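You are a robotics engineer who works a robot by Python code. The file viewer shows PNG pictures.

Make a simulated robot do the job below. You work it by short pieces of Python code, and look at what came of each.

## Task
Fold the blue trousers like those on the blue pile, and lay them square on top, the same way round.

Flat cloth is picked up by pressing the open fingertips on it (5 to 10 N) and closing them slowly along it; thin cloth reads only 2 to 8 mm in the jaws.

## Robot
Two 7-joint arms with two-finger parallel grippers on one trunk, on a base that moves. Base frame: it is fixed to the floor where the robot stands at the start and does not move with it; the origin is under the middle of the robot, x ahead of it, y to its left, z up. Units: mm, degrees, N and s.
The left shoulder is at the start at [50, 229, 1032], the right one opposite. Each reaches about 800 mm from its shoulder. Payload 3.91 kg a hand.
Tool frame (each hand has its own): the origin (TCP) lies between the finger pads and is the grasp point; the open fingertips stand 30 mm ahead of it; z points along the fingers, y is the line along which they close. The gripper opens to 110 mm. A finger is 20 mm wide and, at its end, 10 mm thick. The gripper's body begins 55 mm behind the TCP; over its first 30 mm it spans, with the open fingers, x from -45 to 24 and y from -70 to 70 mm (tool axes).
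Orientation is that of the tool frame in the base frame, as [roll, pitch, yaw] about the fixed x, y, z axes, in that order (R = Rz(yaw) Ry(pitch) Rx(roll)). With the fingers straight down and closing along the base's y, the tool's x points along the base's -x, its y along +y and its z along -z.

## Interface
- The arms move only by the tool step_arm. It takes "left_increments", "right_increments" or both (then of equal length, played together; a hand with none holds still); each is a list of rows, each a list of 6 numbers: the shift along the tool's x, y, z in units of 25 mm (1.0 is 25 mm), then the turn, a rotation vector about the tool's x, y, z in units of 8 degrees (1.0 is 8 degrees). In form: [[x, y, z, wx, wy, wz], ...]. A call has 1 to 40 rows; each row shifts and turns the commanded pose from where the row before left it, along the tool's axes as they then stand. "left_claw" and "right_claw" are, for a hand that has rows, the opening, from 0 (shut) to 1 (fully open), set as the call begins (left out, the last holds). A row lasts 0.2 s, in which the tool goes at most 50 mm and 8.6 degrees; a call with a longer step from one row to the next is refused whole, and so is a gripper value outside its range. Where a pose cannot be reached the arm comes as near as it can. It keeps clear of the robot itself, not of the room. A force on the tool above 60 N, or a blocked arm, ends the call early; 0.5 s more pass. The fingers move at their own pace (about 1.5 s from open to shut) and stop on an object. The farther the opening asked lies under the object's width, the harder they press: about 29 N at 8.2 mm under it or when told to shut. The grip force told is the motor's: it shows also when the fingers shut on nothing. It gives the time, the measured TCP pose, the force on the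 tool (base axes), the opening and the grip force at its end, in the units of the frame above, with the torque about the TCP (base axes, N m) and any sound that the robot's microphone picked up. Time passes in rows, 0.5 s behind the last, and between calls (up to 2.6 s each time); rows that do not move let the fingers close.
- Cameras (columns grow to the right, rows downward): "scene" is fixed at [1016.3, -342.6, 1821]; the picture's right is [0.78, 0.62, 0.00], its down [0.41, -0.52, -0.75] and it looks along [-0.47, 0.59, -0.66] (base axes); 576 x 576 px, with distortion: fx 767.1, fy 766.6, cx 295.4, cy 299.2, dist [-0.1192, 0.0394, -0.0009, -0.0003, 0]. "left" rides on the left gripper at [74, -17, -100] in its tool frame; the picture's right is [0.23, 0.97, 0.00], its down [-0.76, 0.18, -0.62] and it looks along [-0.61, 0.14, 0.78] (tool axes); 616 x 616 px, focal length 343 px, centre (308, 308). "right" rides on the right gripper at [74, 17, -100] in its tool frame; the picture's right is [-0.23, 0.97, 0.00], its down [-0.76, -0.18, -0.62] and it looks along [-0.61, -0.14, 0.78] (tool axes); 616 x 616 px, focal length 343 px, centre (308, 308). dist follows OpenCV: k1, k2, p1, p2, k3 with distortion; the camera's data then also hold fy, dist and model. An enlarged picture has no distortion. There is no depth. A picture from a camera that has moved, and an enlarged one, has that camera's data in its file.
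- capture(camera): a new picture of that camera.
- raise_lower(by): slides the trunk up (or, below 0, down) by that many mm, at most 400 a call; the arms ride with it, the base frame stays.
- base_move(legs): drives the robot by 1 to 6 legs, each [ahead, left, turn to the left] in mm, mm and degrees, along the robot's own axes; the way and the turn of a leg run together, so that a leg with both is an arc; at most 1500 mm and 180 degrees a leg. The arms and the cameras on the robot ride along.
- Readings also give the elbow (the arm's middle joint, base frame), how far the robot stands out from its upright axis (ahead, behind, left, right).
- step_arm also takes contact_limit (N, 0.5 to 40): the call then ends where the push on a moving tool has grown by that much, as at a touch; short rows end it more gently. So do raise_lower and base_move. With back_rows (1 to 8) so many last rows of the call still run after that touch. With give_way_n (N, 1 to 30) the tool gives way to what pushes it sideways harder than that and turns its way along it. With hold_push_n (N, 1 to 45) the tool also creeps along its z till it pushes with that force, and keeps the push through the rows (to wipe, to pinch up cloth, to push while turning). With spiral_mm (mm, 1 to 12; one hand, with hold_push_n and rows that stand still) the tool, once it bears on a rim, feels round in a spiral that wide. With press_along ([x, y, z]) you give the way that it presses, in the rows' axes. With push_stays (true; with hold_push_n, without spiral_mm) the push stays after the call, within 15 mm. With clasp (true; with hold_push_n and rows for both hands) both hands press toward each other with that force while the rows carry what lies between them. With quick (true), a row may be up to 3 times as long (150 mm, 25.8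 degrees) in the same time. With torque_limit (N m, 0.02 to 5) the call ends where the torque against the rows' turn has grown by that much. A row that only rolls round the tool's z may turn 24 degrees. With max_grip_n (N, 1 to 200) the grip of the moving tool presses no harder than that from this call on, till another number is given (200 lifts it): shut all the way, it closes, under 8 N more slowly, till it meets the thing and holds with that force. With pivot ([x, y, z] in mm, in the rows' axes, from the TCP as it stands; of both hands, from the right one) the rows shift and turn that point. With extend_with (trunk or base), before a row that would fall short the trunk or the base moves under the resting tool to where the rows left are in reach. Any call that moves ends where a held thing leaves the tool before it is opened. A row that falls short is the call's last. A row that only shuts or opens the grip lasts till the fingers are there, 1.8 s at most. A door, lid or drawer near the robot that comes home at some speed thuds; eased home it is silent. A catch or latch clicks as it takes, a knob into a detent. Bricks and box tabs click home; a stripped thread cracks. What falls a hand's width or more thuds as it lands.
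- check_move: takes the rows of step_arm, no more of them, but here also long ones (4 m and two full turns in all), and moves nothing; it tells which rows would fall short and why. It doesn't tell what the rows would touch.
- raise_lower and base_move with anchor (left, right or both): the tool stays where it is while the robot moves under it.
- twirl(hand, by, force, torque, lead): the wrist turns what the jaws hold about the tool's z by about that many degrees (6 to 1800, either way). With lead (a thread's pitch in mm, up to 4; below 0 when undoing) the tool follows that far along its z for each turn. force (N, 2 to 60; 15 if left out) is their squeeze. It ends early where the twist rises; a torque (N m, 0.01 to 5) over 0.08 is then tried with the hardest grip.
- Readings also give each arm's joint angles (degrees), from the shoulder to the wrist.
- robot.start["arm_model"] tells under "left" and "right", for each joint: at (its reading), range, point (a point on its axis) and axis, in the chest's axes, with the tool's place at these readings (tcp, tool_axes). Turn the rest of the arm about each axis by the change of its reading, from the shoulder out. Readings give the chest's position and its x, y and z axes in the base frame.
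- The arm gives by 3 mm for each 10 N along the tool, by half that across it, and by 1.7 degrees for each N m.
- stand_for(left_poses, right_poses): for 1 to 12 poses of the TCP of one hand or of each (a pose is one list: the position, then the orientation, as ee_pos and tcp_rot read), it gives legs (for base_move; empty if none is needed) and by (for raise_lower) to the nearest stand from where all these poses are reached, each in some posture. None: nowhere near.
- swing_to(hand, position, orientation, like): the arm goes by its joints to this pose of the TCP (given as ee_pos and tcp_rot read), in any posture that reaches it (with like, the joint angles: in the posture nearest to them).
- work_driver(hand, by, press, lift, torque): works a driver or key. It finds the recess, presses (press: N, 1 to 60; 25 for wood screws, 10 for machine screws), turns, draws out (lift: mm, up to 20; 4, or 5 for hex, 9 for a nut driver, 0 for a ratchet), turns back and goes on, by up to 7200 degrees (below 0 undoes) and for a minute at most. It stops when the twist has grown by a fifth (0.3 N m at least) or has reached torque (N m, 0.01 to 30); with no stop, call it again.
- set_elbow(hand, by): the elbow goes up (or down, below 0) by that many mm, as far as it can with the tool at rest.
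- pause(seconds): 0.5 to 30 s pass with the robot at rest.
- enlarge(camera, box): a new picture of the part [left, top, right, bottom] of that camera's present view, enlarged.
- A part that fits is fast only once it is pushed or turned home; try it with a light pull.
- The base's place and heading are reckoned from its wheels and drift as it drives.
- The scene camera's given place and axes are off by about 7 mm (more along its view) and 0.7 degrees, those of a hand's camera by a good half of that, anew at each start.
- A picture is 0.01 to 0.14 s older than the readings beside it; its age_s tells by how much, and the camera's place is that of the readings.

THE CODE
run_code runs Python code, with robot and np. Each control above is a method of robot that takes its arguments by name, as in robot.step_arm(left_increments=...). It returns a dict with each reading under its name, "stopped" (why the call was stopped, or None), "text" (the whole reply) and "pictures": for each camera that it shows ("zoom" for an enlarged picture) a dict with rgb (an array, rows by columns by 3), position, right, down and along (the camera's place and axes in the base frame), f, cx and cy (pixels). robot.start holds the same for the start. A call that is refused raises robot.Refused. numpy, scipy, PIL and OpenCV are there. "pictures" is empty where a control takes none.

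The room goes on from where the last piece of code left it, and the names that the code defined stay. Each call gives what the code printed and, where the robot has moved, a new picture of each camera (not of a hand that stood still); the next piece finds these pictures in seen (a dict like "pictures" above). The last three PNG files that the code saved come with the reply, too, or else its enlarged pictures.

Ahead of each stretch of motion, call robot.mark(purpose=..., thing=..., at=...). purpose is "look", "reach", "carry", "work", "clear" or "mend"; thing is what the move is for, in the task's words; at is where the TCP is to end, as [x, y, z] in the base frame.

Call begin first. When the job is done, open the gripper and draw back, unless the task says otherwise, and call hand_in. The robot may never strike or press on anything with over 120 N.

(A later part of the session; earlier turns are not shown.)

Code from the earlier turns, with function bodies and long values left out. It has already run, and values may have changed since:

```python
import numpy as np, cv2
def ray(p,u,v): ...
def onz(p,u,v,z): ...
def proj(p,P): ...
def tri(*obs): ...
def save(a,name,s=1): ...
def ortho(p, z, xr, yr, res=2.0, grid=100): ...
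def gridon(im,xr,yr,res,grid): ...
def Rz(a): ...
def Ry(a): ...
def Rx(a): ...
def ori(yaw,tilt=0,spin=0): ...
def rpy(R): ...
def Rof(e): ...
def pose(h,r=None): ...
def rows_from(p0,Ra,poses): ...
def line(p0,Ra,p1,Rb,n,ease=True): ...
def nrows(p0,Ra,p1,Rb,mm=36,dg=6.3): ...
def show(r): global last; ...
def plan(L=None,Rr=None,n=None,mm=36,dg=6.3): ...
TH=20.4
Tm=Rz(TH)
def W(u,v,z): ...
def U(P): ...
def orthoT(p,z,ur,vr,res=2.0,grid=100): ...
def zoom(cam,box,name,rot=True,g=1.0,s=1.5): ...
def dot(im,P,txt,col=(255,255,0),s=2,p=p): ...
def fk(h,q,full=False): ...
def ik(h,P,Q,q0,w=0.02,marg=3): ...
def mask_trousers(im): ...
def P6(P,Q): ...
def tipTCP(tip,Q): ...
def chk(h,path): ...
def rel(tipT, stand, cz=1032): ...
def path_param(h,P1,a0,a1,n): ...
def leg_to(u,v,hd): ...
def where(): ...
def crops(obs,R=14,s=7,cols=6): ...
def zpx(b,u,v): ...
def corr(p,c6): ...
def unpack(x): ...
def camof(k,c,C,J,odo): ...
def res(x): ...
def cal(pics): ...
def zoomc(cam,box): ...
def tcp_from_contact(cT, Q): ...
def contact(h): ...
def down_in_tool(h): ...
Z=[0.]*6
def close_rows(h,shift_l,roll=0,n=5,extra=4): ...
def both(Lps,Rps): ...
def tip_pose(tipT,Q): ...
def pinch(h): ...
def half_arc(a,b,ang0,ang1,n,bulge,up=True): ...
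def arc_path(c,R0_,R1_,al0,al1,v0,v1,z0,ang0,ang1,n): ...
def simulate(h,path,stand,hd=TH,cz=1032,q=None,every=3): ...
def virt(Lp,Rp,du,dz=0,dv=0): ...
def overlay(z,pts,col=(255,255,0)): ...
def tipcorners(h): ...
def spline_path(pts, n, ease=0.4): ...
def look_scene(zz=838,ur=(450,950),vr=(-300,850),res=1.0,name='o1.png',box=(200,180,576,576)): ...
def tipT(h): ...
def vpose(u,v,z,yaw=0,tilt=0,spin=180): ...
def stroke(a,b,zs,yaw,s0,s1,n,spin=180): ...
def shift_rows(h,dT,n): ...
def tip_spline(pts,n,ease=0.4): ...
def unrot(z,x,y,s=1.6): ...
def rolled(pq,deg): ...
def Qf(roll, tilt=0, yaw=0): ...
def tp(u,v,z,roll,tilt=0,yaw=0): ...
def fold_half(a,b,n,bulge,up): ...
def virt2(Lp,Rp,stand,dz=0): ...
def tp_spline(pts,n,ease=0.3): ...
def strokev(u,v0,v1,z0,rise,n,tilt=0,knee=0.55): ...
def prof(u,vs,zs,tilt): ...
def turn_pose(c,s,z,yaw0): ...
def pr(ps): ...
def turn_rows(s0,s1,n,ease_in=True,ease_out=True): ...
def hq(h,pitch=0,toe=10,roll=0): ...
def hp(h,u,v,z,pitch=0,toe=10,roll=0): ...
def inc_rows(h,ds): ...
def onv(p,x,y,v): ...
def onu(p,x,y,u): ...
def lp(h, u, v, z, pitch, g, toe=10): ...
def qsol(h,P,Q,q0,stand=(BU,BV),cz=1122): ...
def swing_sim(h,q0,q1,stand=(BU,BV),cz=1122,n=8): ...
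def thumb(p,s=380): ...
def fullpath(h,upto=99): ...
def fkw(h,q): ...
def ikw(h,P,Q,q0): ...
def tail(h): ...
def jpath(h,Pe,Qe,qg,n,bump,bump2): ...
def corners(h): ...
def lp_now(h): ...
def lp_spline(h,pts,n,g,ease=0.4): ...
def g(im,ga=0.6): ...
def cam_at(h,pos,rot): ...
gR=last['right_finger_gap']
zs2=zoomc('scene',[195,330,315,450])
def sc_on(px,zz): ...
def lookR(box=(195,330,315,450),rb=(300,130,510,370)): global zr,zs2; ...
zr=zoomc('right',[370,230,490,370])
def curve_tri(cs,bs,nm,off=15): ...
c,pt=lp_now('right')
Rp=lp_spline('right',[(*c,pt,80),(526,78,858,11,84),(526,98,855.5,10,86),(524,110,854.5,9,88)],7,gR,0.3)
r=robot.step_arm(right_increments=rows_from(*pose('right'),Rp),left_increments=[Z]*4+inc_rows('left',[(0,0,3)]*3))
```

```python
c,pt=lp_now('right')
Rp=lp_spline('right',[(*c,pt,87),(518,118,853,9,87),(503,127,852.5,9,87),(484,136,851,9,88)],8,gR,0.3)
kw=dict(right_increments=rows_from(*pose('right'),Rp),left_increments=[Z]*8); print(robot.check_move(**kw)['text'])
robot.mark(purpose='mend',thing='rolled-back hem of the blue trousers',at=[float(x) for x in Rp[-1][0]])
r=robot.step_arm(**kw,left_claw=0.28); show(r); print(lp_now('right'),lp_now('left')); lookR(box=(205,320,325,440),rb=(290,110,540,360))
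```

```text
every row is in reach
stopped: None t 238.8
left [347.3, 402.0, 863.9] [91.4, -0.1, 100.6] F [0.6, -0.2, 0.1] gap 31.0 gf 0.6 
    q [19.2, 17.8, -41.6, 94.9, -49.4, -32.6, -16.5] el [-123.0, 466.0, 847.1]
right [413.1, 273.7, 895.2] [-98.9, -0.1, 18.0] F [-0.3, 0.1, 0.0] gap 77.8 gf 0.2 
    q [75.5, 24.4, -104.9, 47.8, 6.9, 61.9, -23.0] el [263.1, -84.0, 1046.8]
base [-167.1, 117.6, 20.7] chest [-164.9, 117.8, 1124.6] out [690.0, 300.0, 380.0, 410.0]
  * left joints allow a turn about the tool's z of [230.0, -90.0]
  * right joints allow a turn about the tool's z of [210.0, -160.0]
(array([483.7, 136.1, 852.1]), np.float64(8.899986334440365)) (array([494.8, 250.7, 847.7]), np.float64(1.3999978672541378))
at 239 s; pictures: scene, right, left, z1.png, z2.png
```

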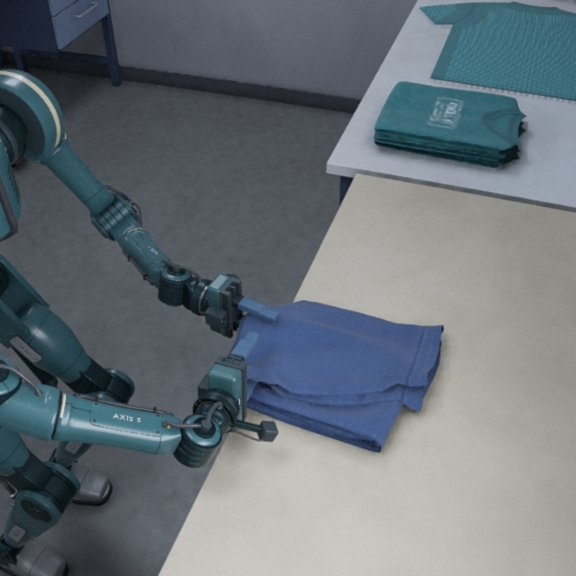

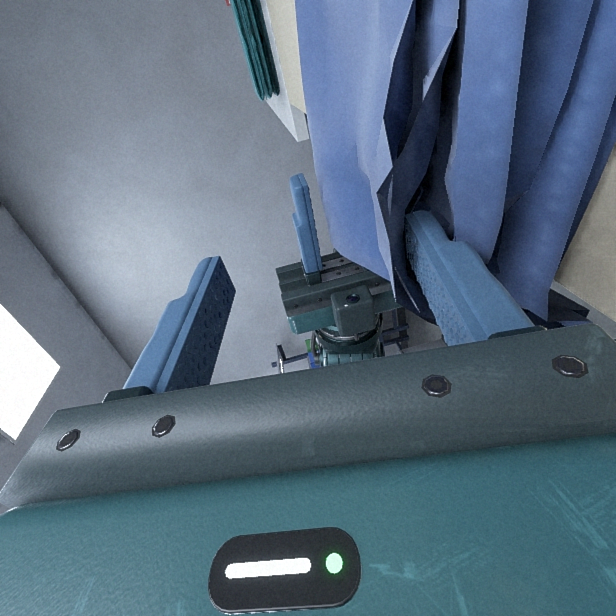

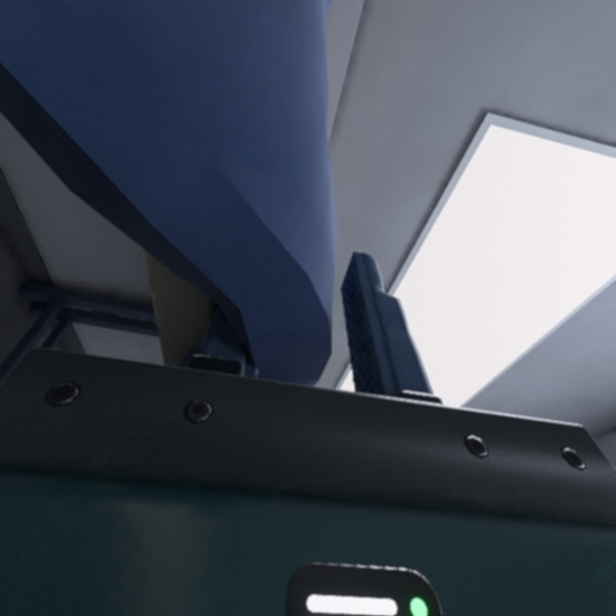

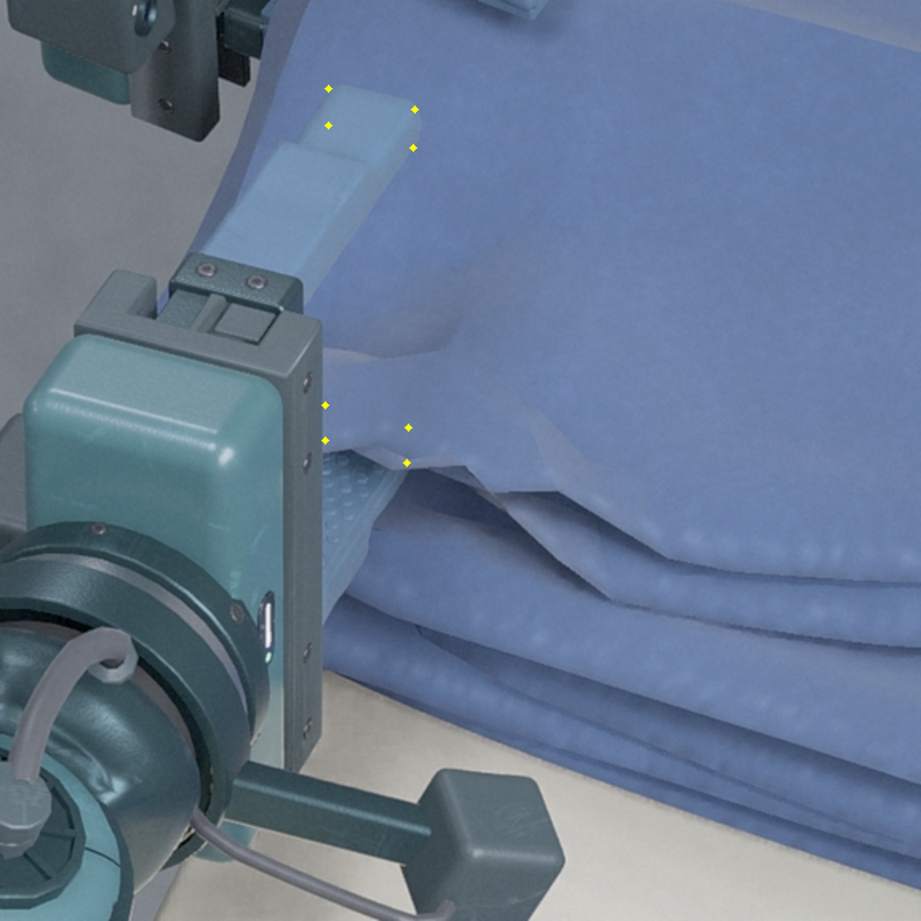

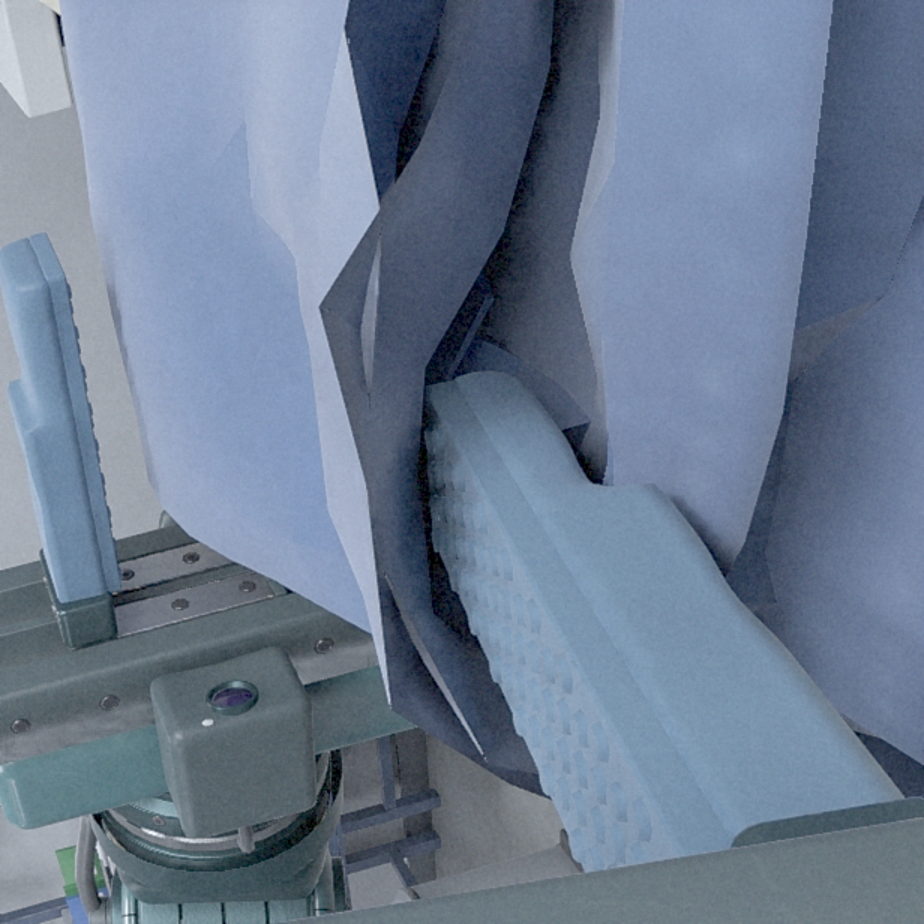

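```python
c,pt=lp_now('right')
Rp=lp_spline('right',[(*c,pt,88),(466,143,848,9,88),(444,147,841,9,88)],8,gR,0.3)
kw=dict(right_increments=rows_from(*pose('right'),Rp)); print(robot.check_move(**kw)['text'])
robot.mark(purpose='mend',thing='rolled-back hem of the blue trousers',at=[float(x) for x in Rp[-1][0]])
r=robot.step_arm(**kw); show(r); print(lp_now('right'),lp_now('left')); lookR(box=(190,310,330,450),rb=(300,20,600,360))
```

```text
every row is in reach
stopped: None t 240.9
left [347.3, 402.0, 863.9] [91.4, -0.1, 100.6] F [0.5, -0.1, 0.1] gap 31.0 gf 0.5 
    q [19.2, 17.8, -41.6, 94.9, -49.4, -32.6, -16.5] el [-123.0, 466.0, 847.1]
right [372.0, 270.2, 883.6] [-99.1, 0.4, 18.5] F [-0.7, 0.4, 0.1] gap 77.8 gf 0.0 
    q [74.5, 30.3, -104.5, 62.3, 6.1, 53.5, -25.3] el [259.9, -117.1, 1046.0]
base [-167.1, 117.6, 20.7] chest [-164.9, 117.8, 1124.6] out [650.0, 300.0, 380.0, 440.0]
  * right joints allow a turn about the tool's z of [210.0, -170.0]
(array([443.3, 147.1, 840.4]), np.float64(9.099776355816036)) (array([494.8, 250.7, 847.7]), np.float64(1.3999978672541378))
at 241 s; pictures: scene, right, z1.png, z2.png
```

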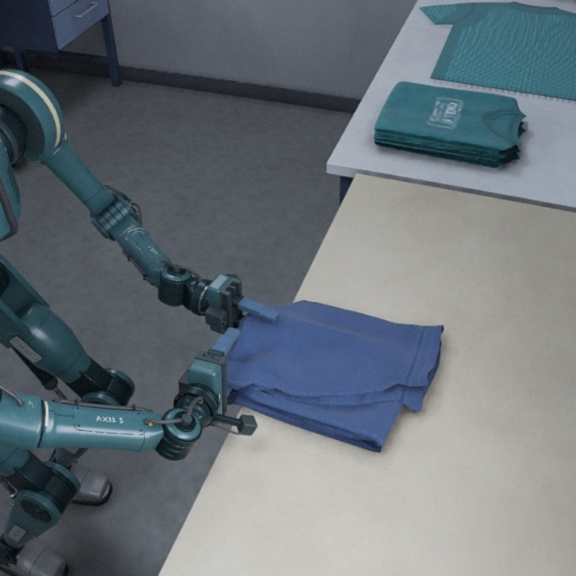

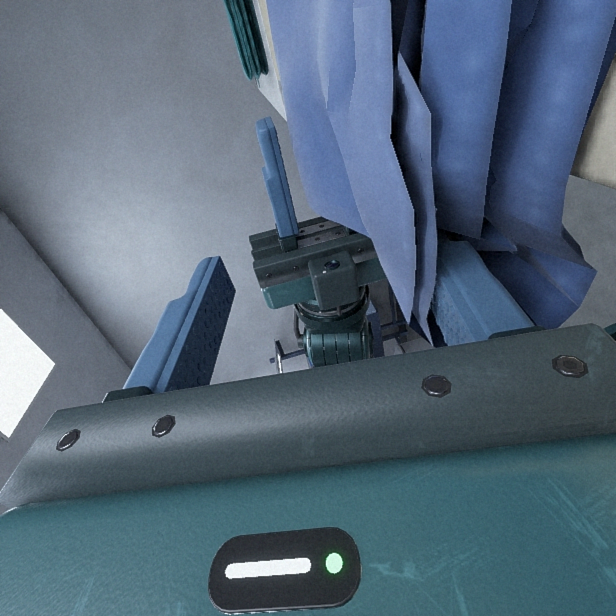

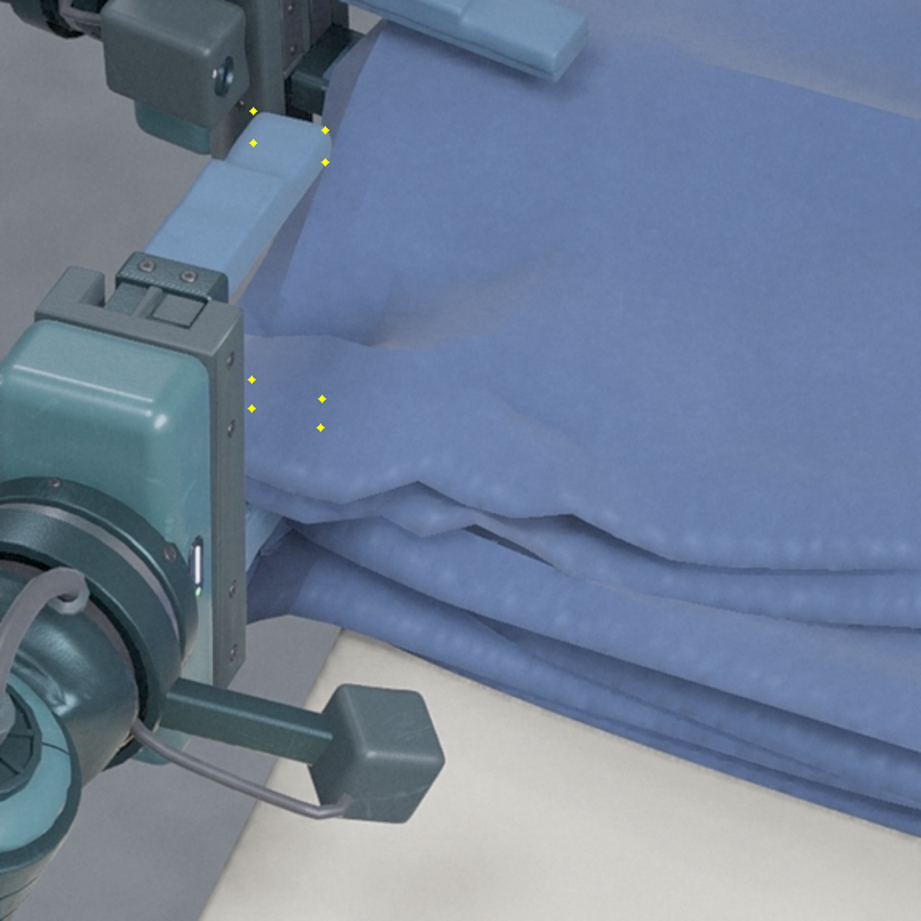

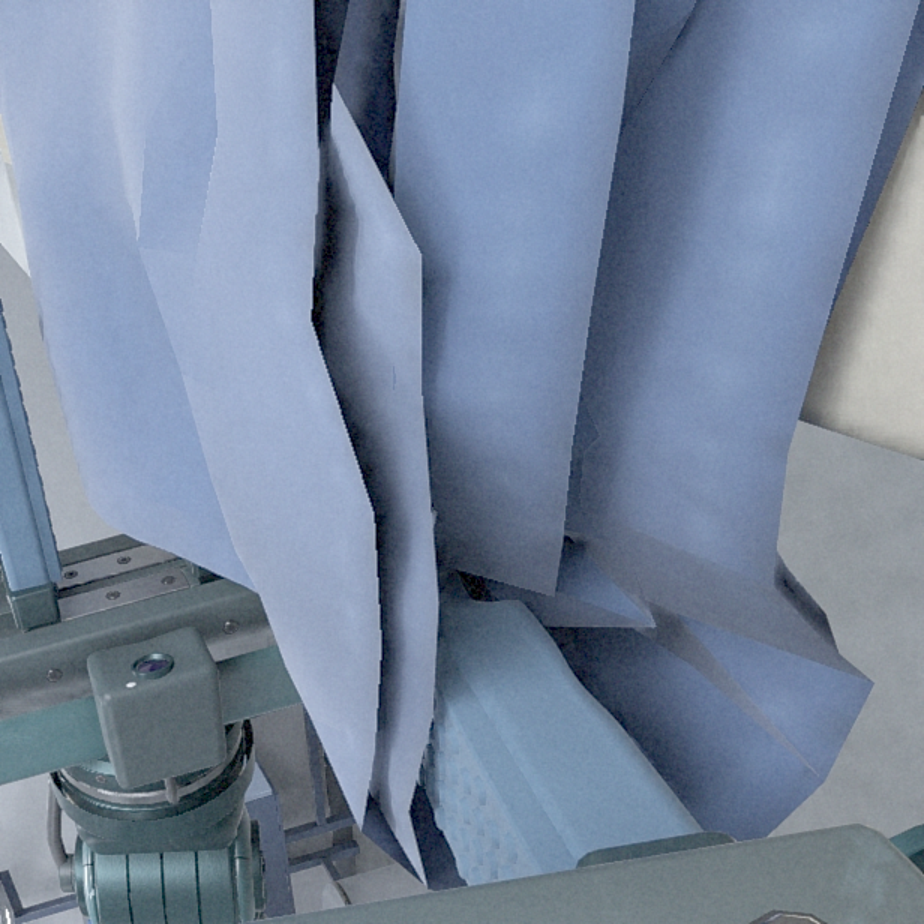

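```python
for px in [(375,345),(460,310),(560,260)]: print(U(onz(zs2,px[0]/1.6,px[1]/1.6,858)))
c,pt=lp_now('right')
Rp=lp_spline('right',[(*c,pt,88),(447,152,858,5,88),(456,158,878,0,88)],6,gR,0.4)
kw=dict(right_increments=rows_from(*pose('right'),Rp)); print(robot.check_move(**kw)['text'])
P,Q=Rp[-1]; up=Q[:,1]*np.sign(Q[2,1]); print('body low corners',[U(P+Q@np.array([x,0,-55])-70*up) for x in(-45,24)])
robot.mark(purpose='mend',thing='rolled-back hem of the blue trousers',at=[float(x) for x in Rp[-1][0]])
r=robot.step_arm(**kw); show(r); print(lp_now('right'),lp_now('left')); lookR(box=(190,300,330,440),rb=(316,20,616,360))
```

```text
[466.9 153.7 858. ]
[483.8 172.3 858. ]
[503.  197.7 858. ]
every row is in reach
body low corners [array([408.1,  74.6, 846.9]), array([477. ,  72.2, 846.9])]
stopped: None t 242.5
left [347.4, 401.9, 863.9] [91.4, -0.1, 100.6] F [0.6, -0.3, 0.3] gap 31.0 gf 0.2 
    q [19.2, 17.7, -41.6, 94.9, -49.4, -32.6, -16.5] el [-123.0, 466.0, 847.1]
right [382.8, 277.9, 917.2] [-90.1, 0.0, 18.5] F [-0.8, 0.3, -0.4] gap 77.8 gf 0.1 
    q [72.1, 28.6, -98.8, 58.0, 9.8, 59.2, -26.9] el [258.2, -108.1, 1035.0]
base [-167.1, 117.6, 20.7] chest [-165.0, 117.8, 1124.6] out [670.0, 300.0, 380.0, 430.0]
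  * right joints allow a turn about the tool's z of [220.0, -170.0]
(array([456.7, 157. , 878.2]), np.float64(0.09999999999999962)) (array([494.9, 250.6, 847.7]), np.float64(1.3999978672541378))
at 243 s; pictures: scene, right, z1.png, z2.png
```

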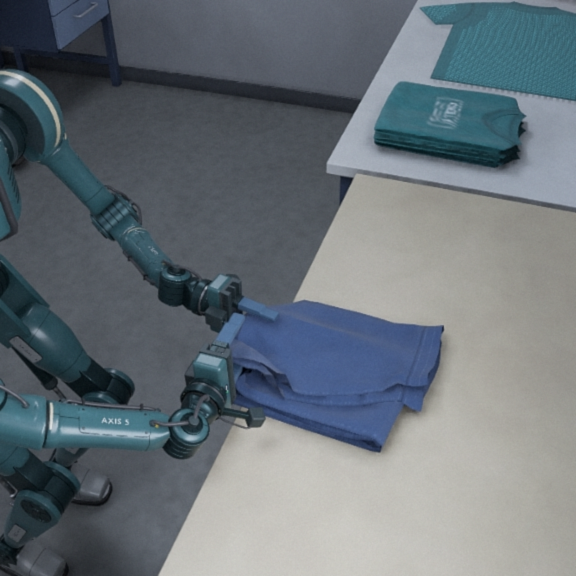

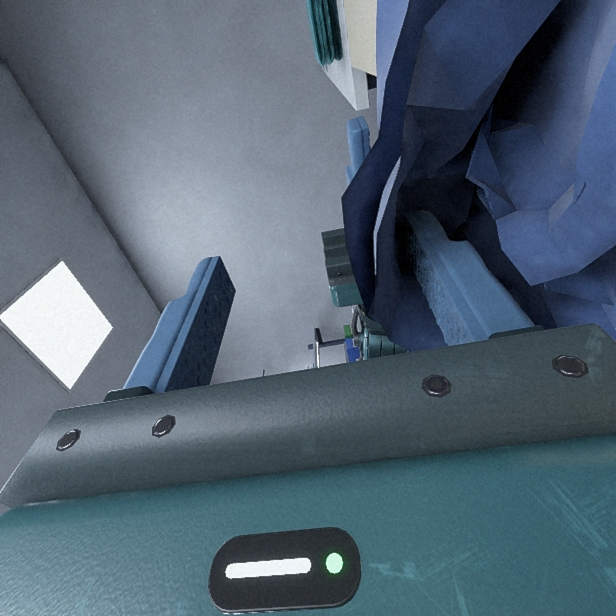

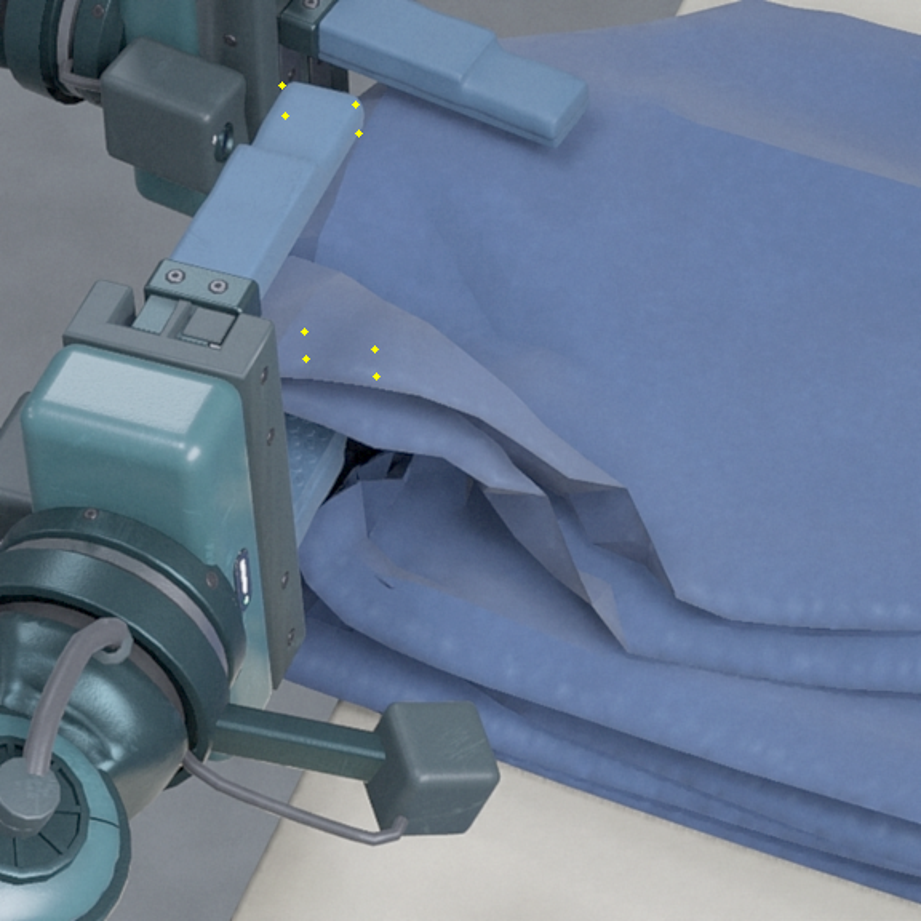

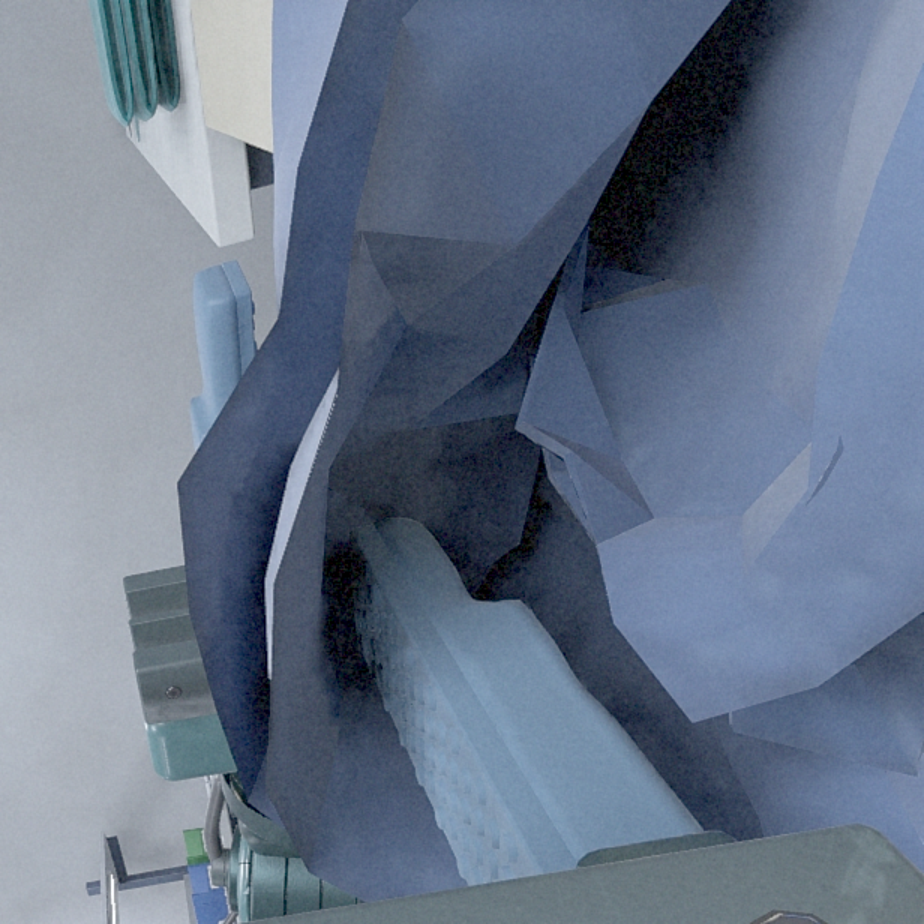

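```python
gL=70
def hp_spline(h,pts,n,ease=0.4):
    from scipy.interpolate import PchipInterpolator
    A=np.array(pts,float); d=np.r_[0,np.cumsum(np.maximum(np.linalg.norm(np.diff(A[:,:3],axis=0),axis=1),3*np.abs(np.diff(A[:,3:],axis=0)).max(1))+1e-6)]
    f=PchipInterpolator(d/d[-1],A); out=[]
    for t in np.arange(1,n+1)/n:
        s=(1-ease)*t+ease*(3*t*t-2*t**3); out.append(hp(h,*f(s)))
    return out
def hp_now(h):
    P,Q=pose(h); zt=Tm.T@Q[:,2]; xt=Tm.T@Q[:,0]; sg=1 if h=='left' else -1
    toe=np.degrees(np.arctan2(xt[0],sg*xt[1])); f=Rz(-sg*toe)@np.array([1.,0,0])
    return (*tipT(h),np.degrees(np.arctan2(-zt[2],zt@f)),toe)
print(hp_now('left'),hp_now('right'))
l=hp_now('left')
Lp=hp_spline('left',[l,(460,256,860,2,10),(390,262,862,6,10),(385,258,925,28,8),(430,242,955,60,3),(478,230,915,90,0)],24,0.3)
for P,Q in Lp[::2]: print(U(P+30*Q[:,2]))
print(robot.check_move(left_increments=rows_from(*pose('left'),Lp))['text'])
simulate('left',Lp,(-113.6,167.6),cz=1124.7,every=4)
Lq=[hp('left',640,228,900,90,0),hp('left',640,228,840,90,0),hp('left',605,228,840,90,0),hp('left',590,228,920,78,0),hp('left',560,228,975,68,0)]
Rq=[lp('right',457,157,878,0,78,88),lp('right',457,157,878,0,78,88),lp('right',535,200,856,14,78,88),lp('right',535,250,856,20,78,88),lp('right',450,250,850,20,78,88)]
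print(virt2(Lq,Rq,(48,168,0)))
```

```text
(np.float64(495.2564990358935), np.float64(250.49620223849615), np.float64(863.1670357717901), np.float64(1.3999978685272374), np.float64(9.799999999999999)) (np.float64(456.6543713649379), np.float64(157.02074597577817), np.float64(917.147640149023), np.float64(0.09999999999999962), np.float64(88.10000000000001))
[484.5 252.4 861.8]
[459.9 256.  860. ]
[425.9 259.3 860.3]
[394.2 261.8 861.4]
[387.4 261.4 876.4]
[385.1 258.9 917.5]
[389.8 255.  936.3]
[407.5 248.8 949. ]
[427.3 242.8 954.9]
[443.1 238.3 951.3]
[458.1 234.5 939.6]
[471.8 231.3 923.5]
every row is in reach
left 0 [ 17.3  18.9 -41.5  97.4 -49.6 -33.3 -16.5] 0.0 0.0 el [ 39.4 484.3 845.1] wr [267.8 290.1 867.5]
left 4 [  9.4  23.7 -42.5 109.4 -49.  -38.4 -19. ] 0.0 0.0 el [ -2.  508.9 841.7] wr [209.5 297.4 871.9]
left 8 [  9.5  28.2 -45.2 122.1 -33.6 -52.  -31. ] 0.0 0.0 el [ -3.3 530.6 851. ] wr [174.4 297.6 918.3]
left 12 [ 31.1  18.6 -40.4 127.1   2.6 -94.3 -50. ] 0.0 0.0 el [103.3 483.4 877.5] wr [ 213.2  276.2 1065.7]
left 16 [  51.6   10.3  -38.4  104.9   23.2 -112.   -48.4] 0.0 0.0 el [186.8 440.  946.1] wr [ 311.8  249.2 1142. ]
left 20 [  66.3    7.5  -44.5   76.6   42.5 -112.   -46.7] 0.0 0.0 el [ 225.2  423.2 1013.4] wr [ 412.5  235.2 1154.8]
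left 23 [  72.5    0.3  -44.4   51.5   45.4 -110.2  -54.6] 0.0 0.0 el [ 236.3  384.4 1044.8] wr [ 478.   229.9 1135. ]
every row is in reach
at 243 s; pictures: scene
```

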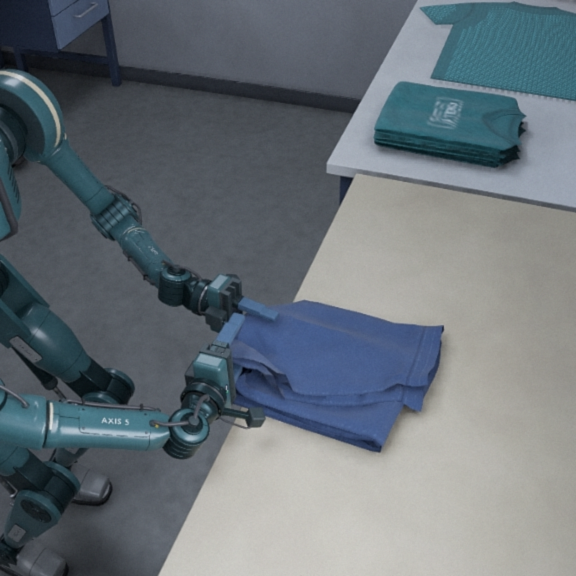

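```python
robot.mark(purpose='mend',thing='waist part of the blue trousers (to lift it off the hem)',at=[float(x) for x in hp('left',640,228,870,90,0)[0]])
r=robot.step_arm(left_increments=rows_from(*pose('left'),Lp)); show(r); print(hp_now('left'))
if r['stopped'] is None:
    r=robot.base_move(legs=[leg_to(44,168.5,TH+0.3)],anchor='right'); show(r); where(); print(hp_now('left'),lp_now('right'))
lookR(box=(190,250,440,500),rb=(316,20,616,360))
```

```text
stopped: None t 248.2
left [367.6, 382.4, 945.1] [-180.0, 0.0, 110.6] F [0.0, -0.4, 0.0] gap 31.0 gf 0.0 
    q [72.3, -0.4, -43.2, 51.0, 43.9, -110.5, -55.1] el [87.1, 440.1, 1044.1]
right [382.7, 277.9, 917.1] [-90.0, 0.0, 18.5] F [-0.9, 0.1, -0.1] gap 77.8 gf 0.0 
    q [73.1, 28.5, -100.7, 58.1, 11.9, 59.3, -27.9] el [260.0, -106.9, 1038.9]
base [-167.1, 117.6, 20.7] chest [-164.9, 117.8, 1124.1] out [670.0, 300.0, 300.0, 430.0]
  * left joints allow a turn about the tool's z of [120.0, -230.0]
(np.float64(477.8388102330814), np.float64(230.28154818619998), np.float64(915.0999999999999), np.float64(90.00000000000001), np.float64(-0.1999999999999844))
stopped: None t 252.1
left [517.8, 439.1, 945.3] [179.9, 0.0, 110.6] F [0.4, -0.2, -0.1] gap 31.0 gf 0.0 
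    q [72.3, -0.4, -43.2, 51.1, 43.9, -110.5, -55.1] el [236.8, 496.0, 1042.9]
right [382.6, 279.3, 917.3] [-90.1, 0.1, 18.5] F [-0.5, -0.1, -0.2] gap 77.8 gf 0.4 
    q [66.8, 50.7, -99.3, 103.7, 11.8, 36.1, -39.7] el [374.0, -168.0, 1038.0]
base [-14.2, 169.8, 20.7] chest [-14.8, 173.5, 1123.9] out [650.0, 300.0, 300.0, 520.0]
base T [ 45.9 164.1] 0.3
left tcp T [638.4 231.1 945.3] tip T [638.4 231.1 915.3]
right tcp T [456.  128.4 917.3] tip T [457.  158.4 917.2]
(np.float64(638.4349596698933), np.float64(231.07009825264157), np.float64(915.3000456926012), np.float64(89.9), np.float64(-0.19999999999997708)) (array([456.9, 158.3, 878.3]), np.float64(0.09999984769117479))
at 252 s; pictures: scene, left, z1.png, z2.png
```

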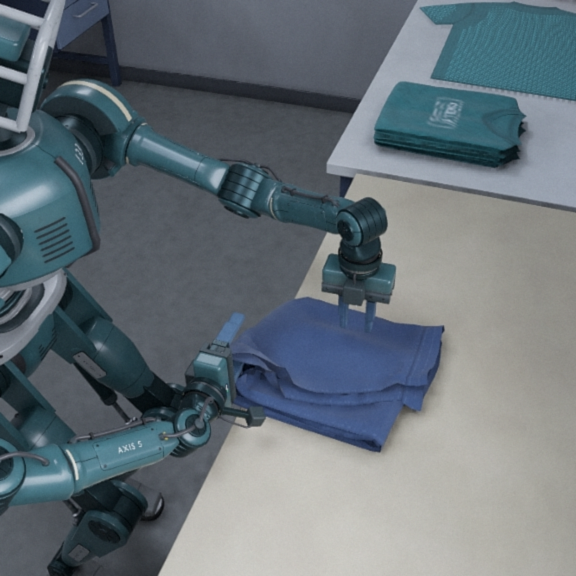

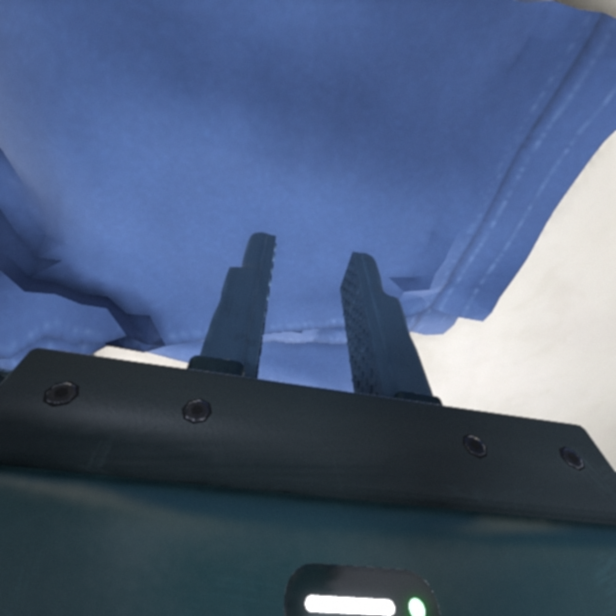

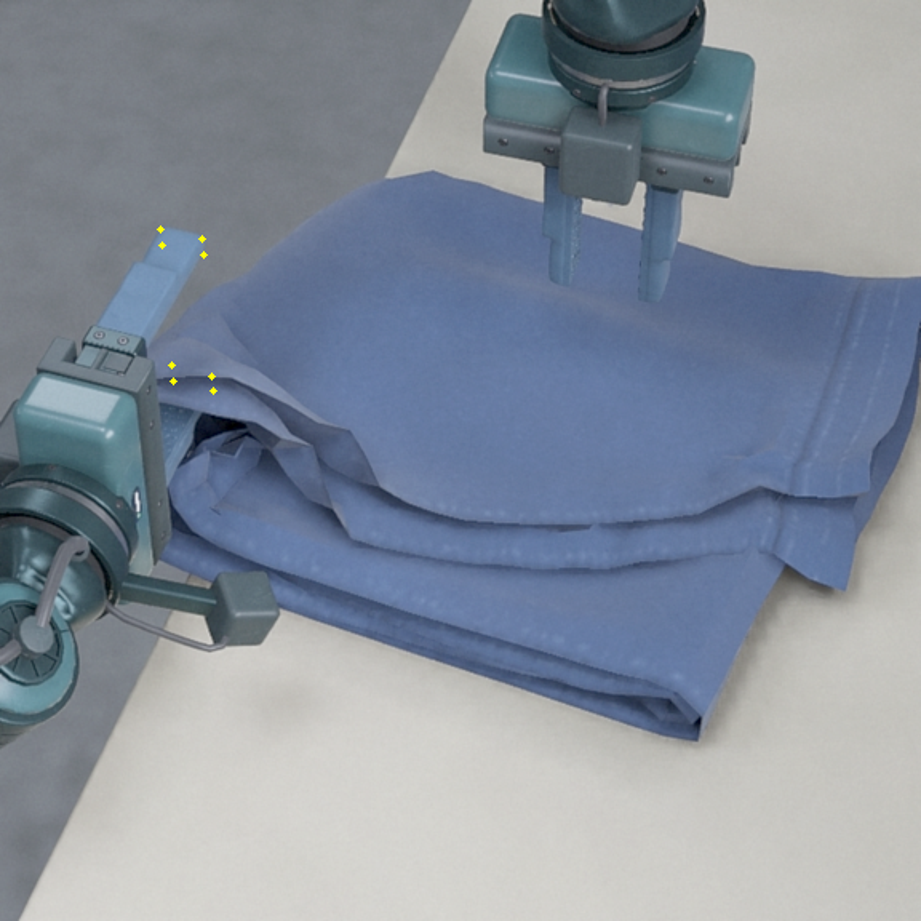

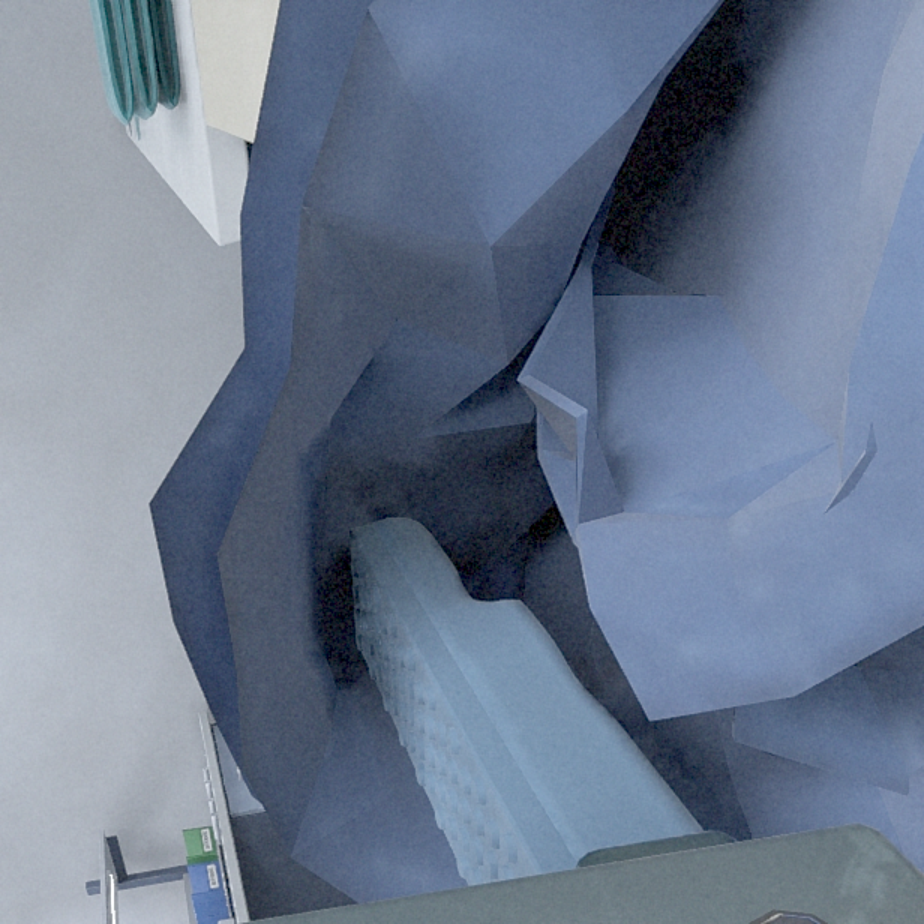

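```python
Lp=line(*pose('left'),*hp('left',638,228,846,90,0),5)
r=robot.step_arm(left_increments=rows_from(*pose('left'),Lp),left_claw=0.6); show(r)
r=robot.step_arm(left_increments=[Z]*6,hold_push_n=5); show(r); print(hp_now('left'),r['left_wrist_torque'],Tm.T@np.array(r['left_wrist_torque'])*1000)
```

```text
stopped: None t 253.6
left [519.0, 436.0, 876.5] [179.9, -0.1, 110.6] F [0.4, -0.3, 0.6] gap 65.9 gf 0.1 
    q [66.3, -0.6, -45.2, 49.3, 41.5, -103.2, -56.0] el [228.0, 491.0, 1012.0]
right [383.0, 279.3, 917.2] [-90.1, 0.1, 18.5] F [-0.7, 0.1, 0.0] gap 77.8 gf 0.2 
    q [66.9, 50.7, -99.3, 103.7, 11.8, 36.1, -39.7] el [374.0, -167.1, 1038.1]
base [-14.1, 169.8, 20.7] chest [-14.5, 173.6, 1123.9] out [650.0, 300.0, 300.0, 520.0]
  * left joints allow a turn about the tool's z of [120.0, -250.0]
stopped: None t 255.2
left [518.8, 436.1, 870.2] [179.8, 0.0, 110.6] F [0.6, -0.5, 3.3] gap 65.8 gf 0.1 
    q [65.7, -0.6, -45.4, 49.1, 41.3, -102.4, -56.1] el [227.0, 491.2, 1009.0]
right [382.9, 279.2, 917.2] [-90.1, 0.1, 18.5] F [-0.4, 0.0, -0.4] gap 77.8 gf 0.1 
    q [66.8, 50.7, -99.3, 103.7, 11.8, 36.1, -39.7] el [374.0, -167.1, 1038.1]
base [-14.1, 169.8, 20.7] chest [-14.7, 173.5, 1123.9] out [650.0, 300.0, 300.0, 520.0]
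  * left joints allow a turn about the tool's z of [120.0, -250.0]
(np.float64(638.3788848899063), np.float64(227.90986300627526), np.float64(840.2001827702662), np.float64(89.80000000000001), np.float64(-0.19999999999998758)) [-0.01, 0.04, 0.0] [ 4.6 41.   0. ]
at 255 s; pictures: scene, left
```

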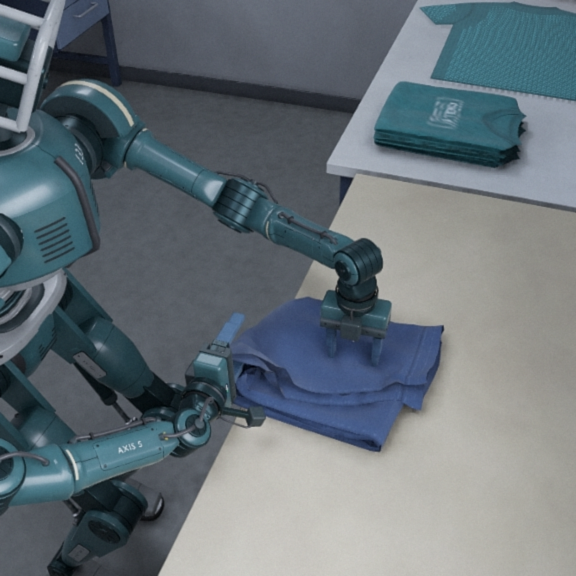

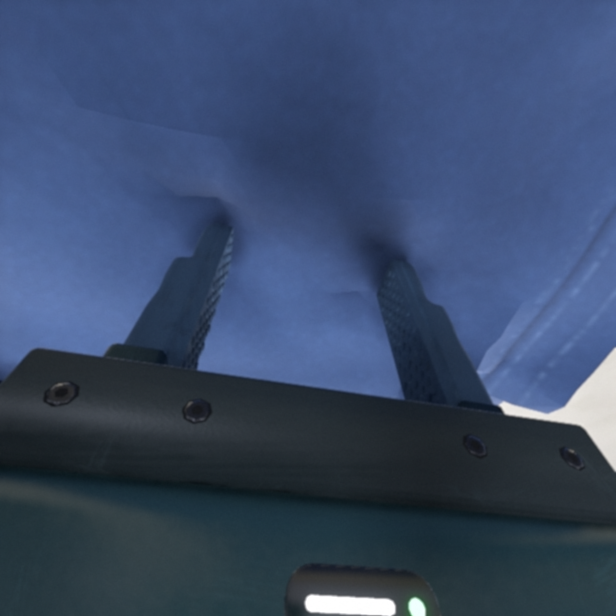

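```python
r=robot.step_arm(left_increments=inc_rows('left',[(-5.5,0,0)]*5)+[Z]*3,left_claw=0.0,hold_push_n=4.5,max_grip_n=20); show(r); print(hp_now('left'))
lookR(box=(190,250,440,500),rb=(316,0,616,340))
```

```text
stopped: None t 257.3
left [492.6, 426.2, 868.4] [179.8, 0.1, 110.3] F [-0.6, -0.1, 4.1] gap 2.8 gf 5.6 
    q [60.8, 2.7, -45.1, 61.4, 41.6, -106.8, -51.6] el [210.8, 504.1, 985.0]
right [382.7, 279.2, 917.3] [-90.1, 0.1, 18.5] F [-0.6, 0.2, -0.1] gap 77.8 gf 0.8 
    q [66.8, 50.7, -99.3, 103.7, 11.8, 36.1, -39.7] el [374.0, -167.1, 1038.1]
base [-14.1, 169.8, 20.7] chest [-14.8, 173.5, 1123.9] out [620.0, 300.0, 300.0, 520.0]
  * left joints allow a turn about the tool's z of [130.0, -230.0]
(np.float64(610.3711425906467), np.float64(227.7104511884953), np.float64(838.4002284625891), np.float64(89.79999969538467), np.float64(0.10000000000000796))
at 257 s; pictures: scene, left, z1.png, z2.png
```

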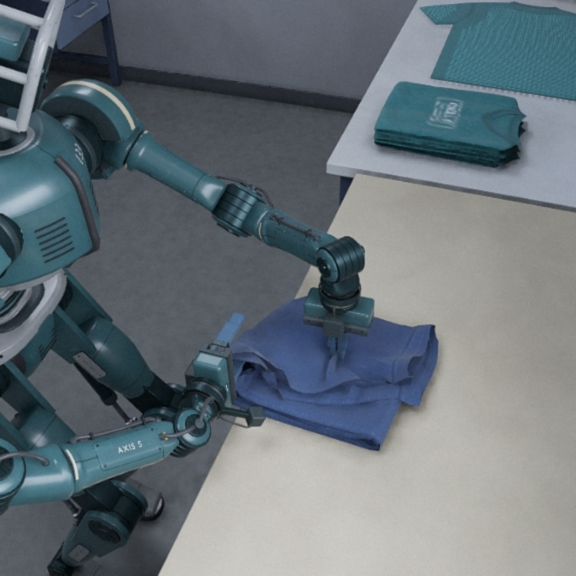

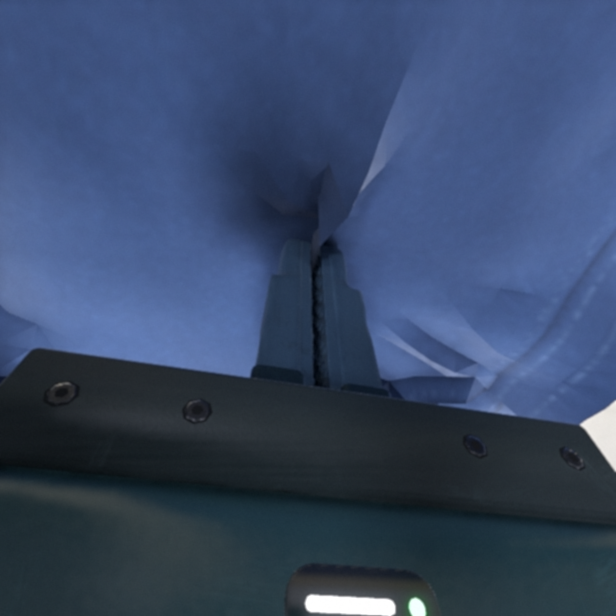

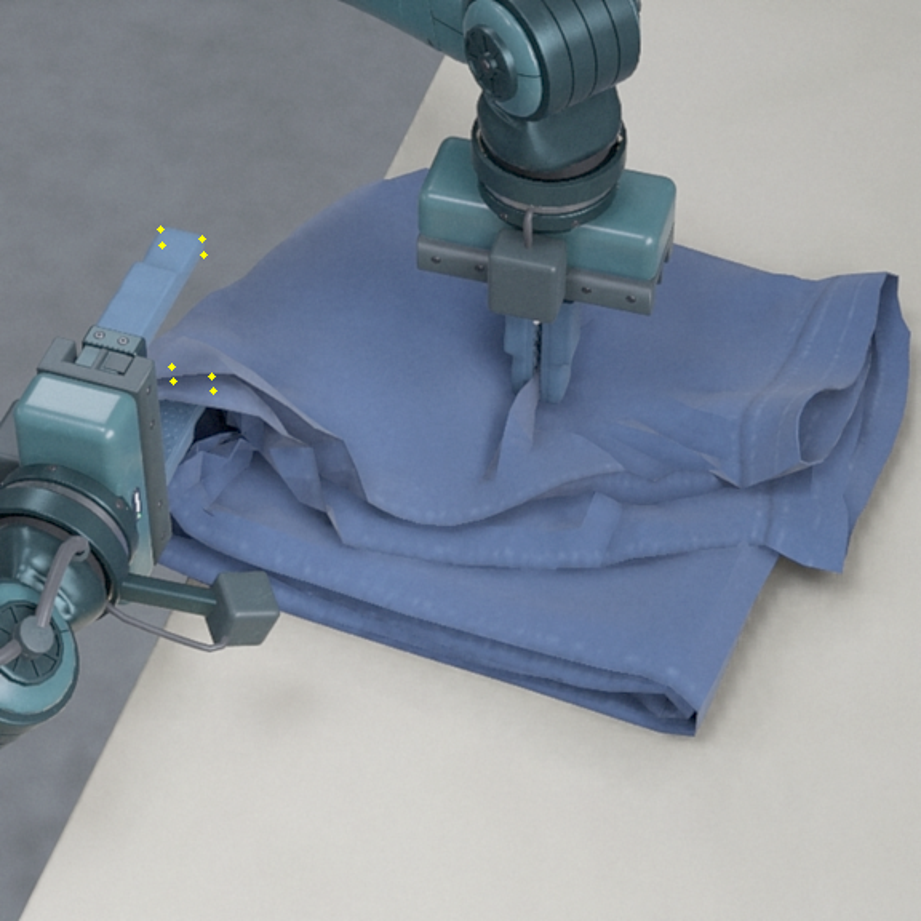

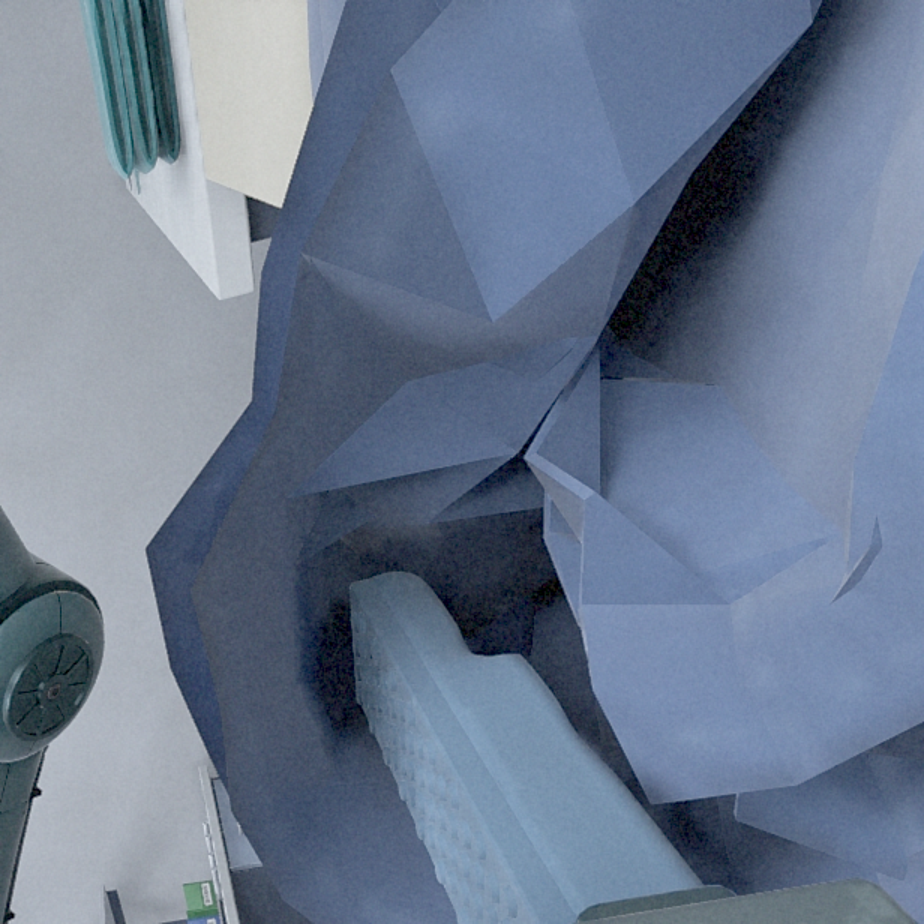

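```python
robot.mark(purpose='mend',thing='waistband of the blue trousers',at=[float(x) for x in hp('left',728,326,835,90,0)[0]])
rows=inc_rows('left',[(8,0,0),(7,0,0),(7,0,0),(6,0,0),(2,0,1),(0,0,8),(0,10,16),(-6,30,16),(-8,32,4),(-4,24,0)])
r=robot.step_arm(left_increments=rows,left_claw=0.6); show(r); print(hp_now('left'))
zA=look_scene(842,(380,850),(0,450),0.6,'o1.png',box=(205,255,455,505))
print(virt2([hp('left',730,326,880,90,0),hp('left',730,326,828,90,0),hp('left',700,326,828,90,0),hp('left',670,326,980,75,0),hp('left',560,326,1105,55,0)],[lp('right',457,157,878,0,78,88),lp('right',457,157,878,0,78,88),lp('right',535,200,856,14,78,88),lp('right',535,250,856,20,78,88),lp('right',450,250,850,20,78,88)],(150,166,0.3)))
```

```text
stopped: None t 260.0
left [470.5, 520.8, 912.6] [179.7, -0.1, 110.3] F [0.4, -0.4, -0.4] gap 65.8 gf 0.0 
    q [65.1, 15.9, -45.6, 66.7, 50.8, -110.1, -56.5] el [188.2, 571.0, 1010.0]
right [383.1, 279.3, 917.1] [-90.1, 0.1, 18.5] F [-0.9, -0.2, -0.1] gap 77.8 gf 0.1 
    q [66.7, 50.6, -99.3, 103.5, 11.8, 36.2, -39.8] el [374.0, -167.1, 1038.1]
base [-14.1, 169.8, 20.7] chest [-14.4, 173.6, 1124.9] out [630.0, 300.0, 380.0, 520.0]
  * left joints allow a turn about the tool's z of [120.0, -230.0]
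(np.float64(622.6846683607146), np.float64(324.18539676167063), np.float64(882.6004569245521), np.float64(89.69999954308163), np.float64(0.10000000000000796))
every row is in reach
at 260 s; pictures: scene, left, o1.png
```

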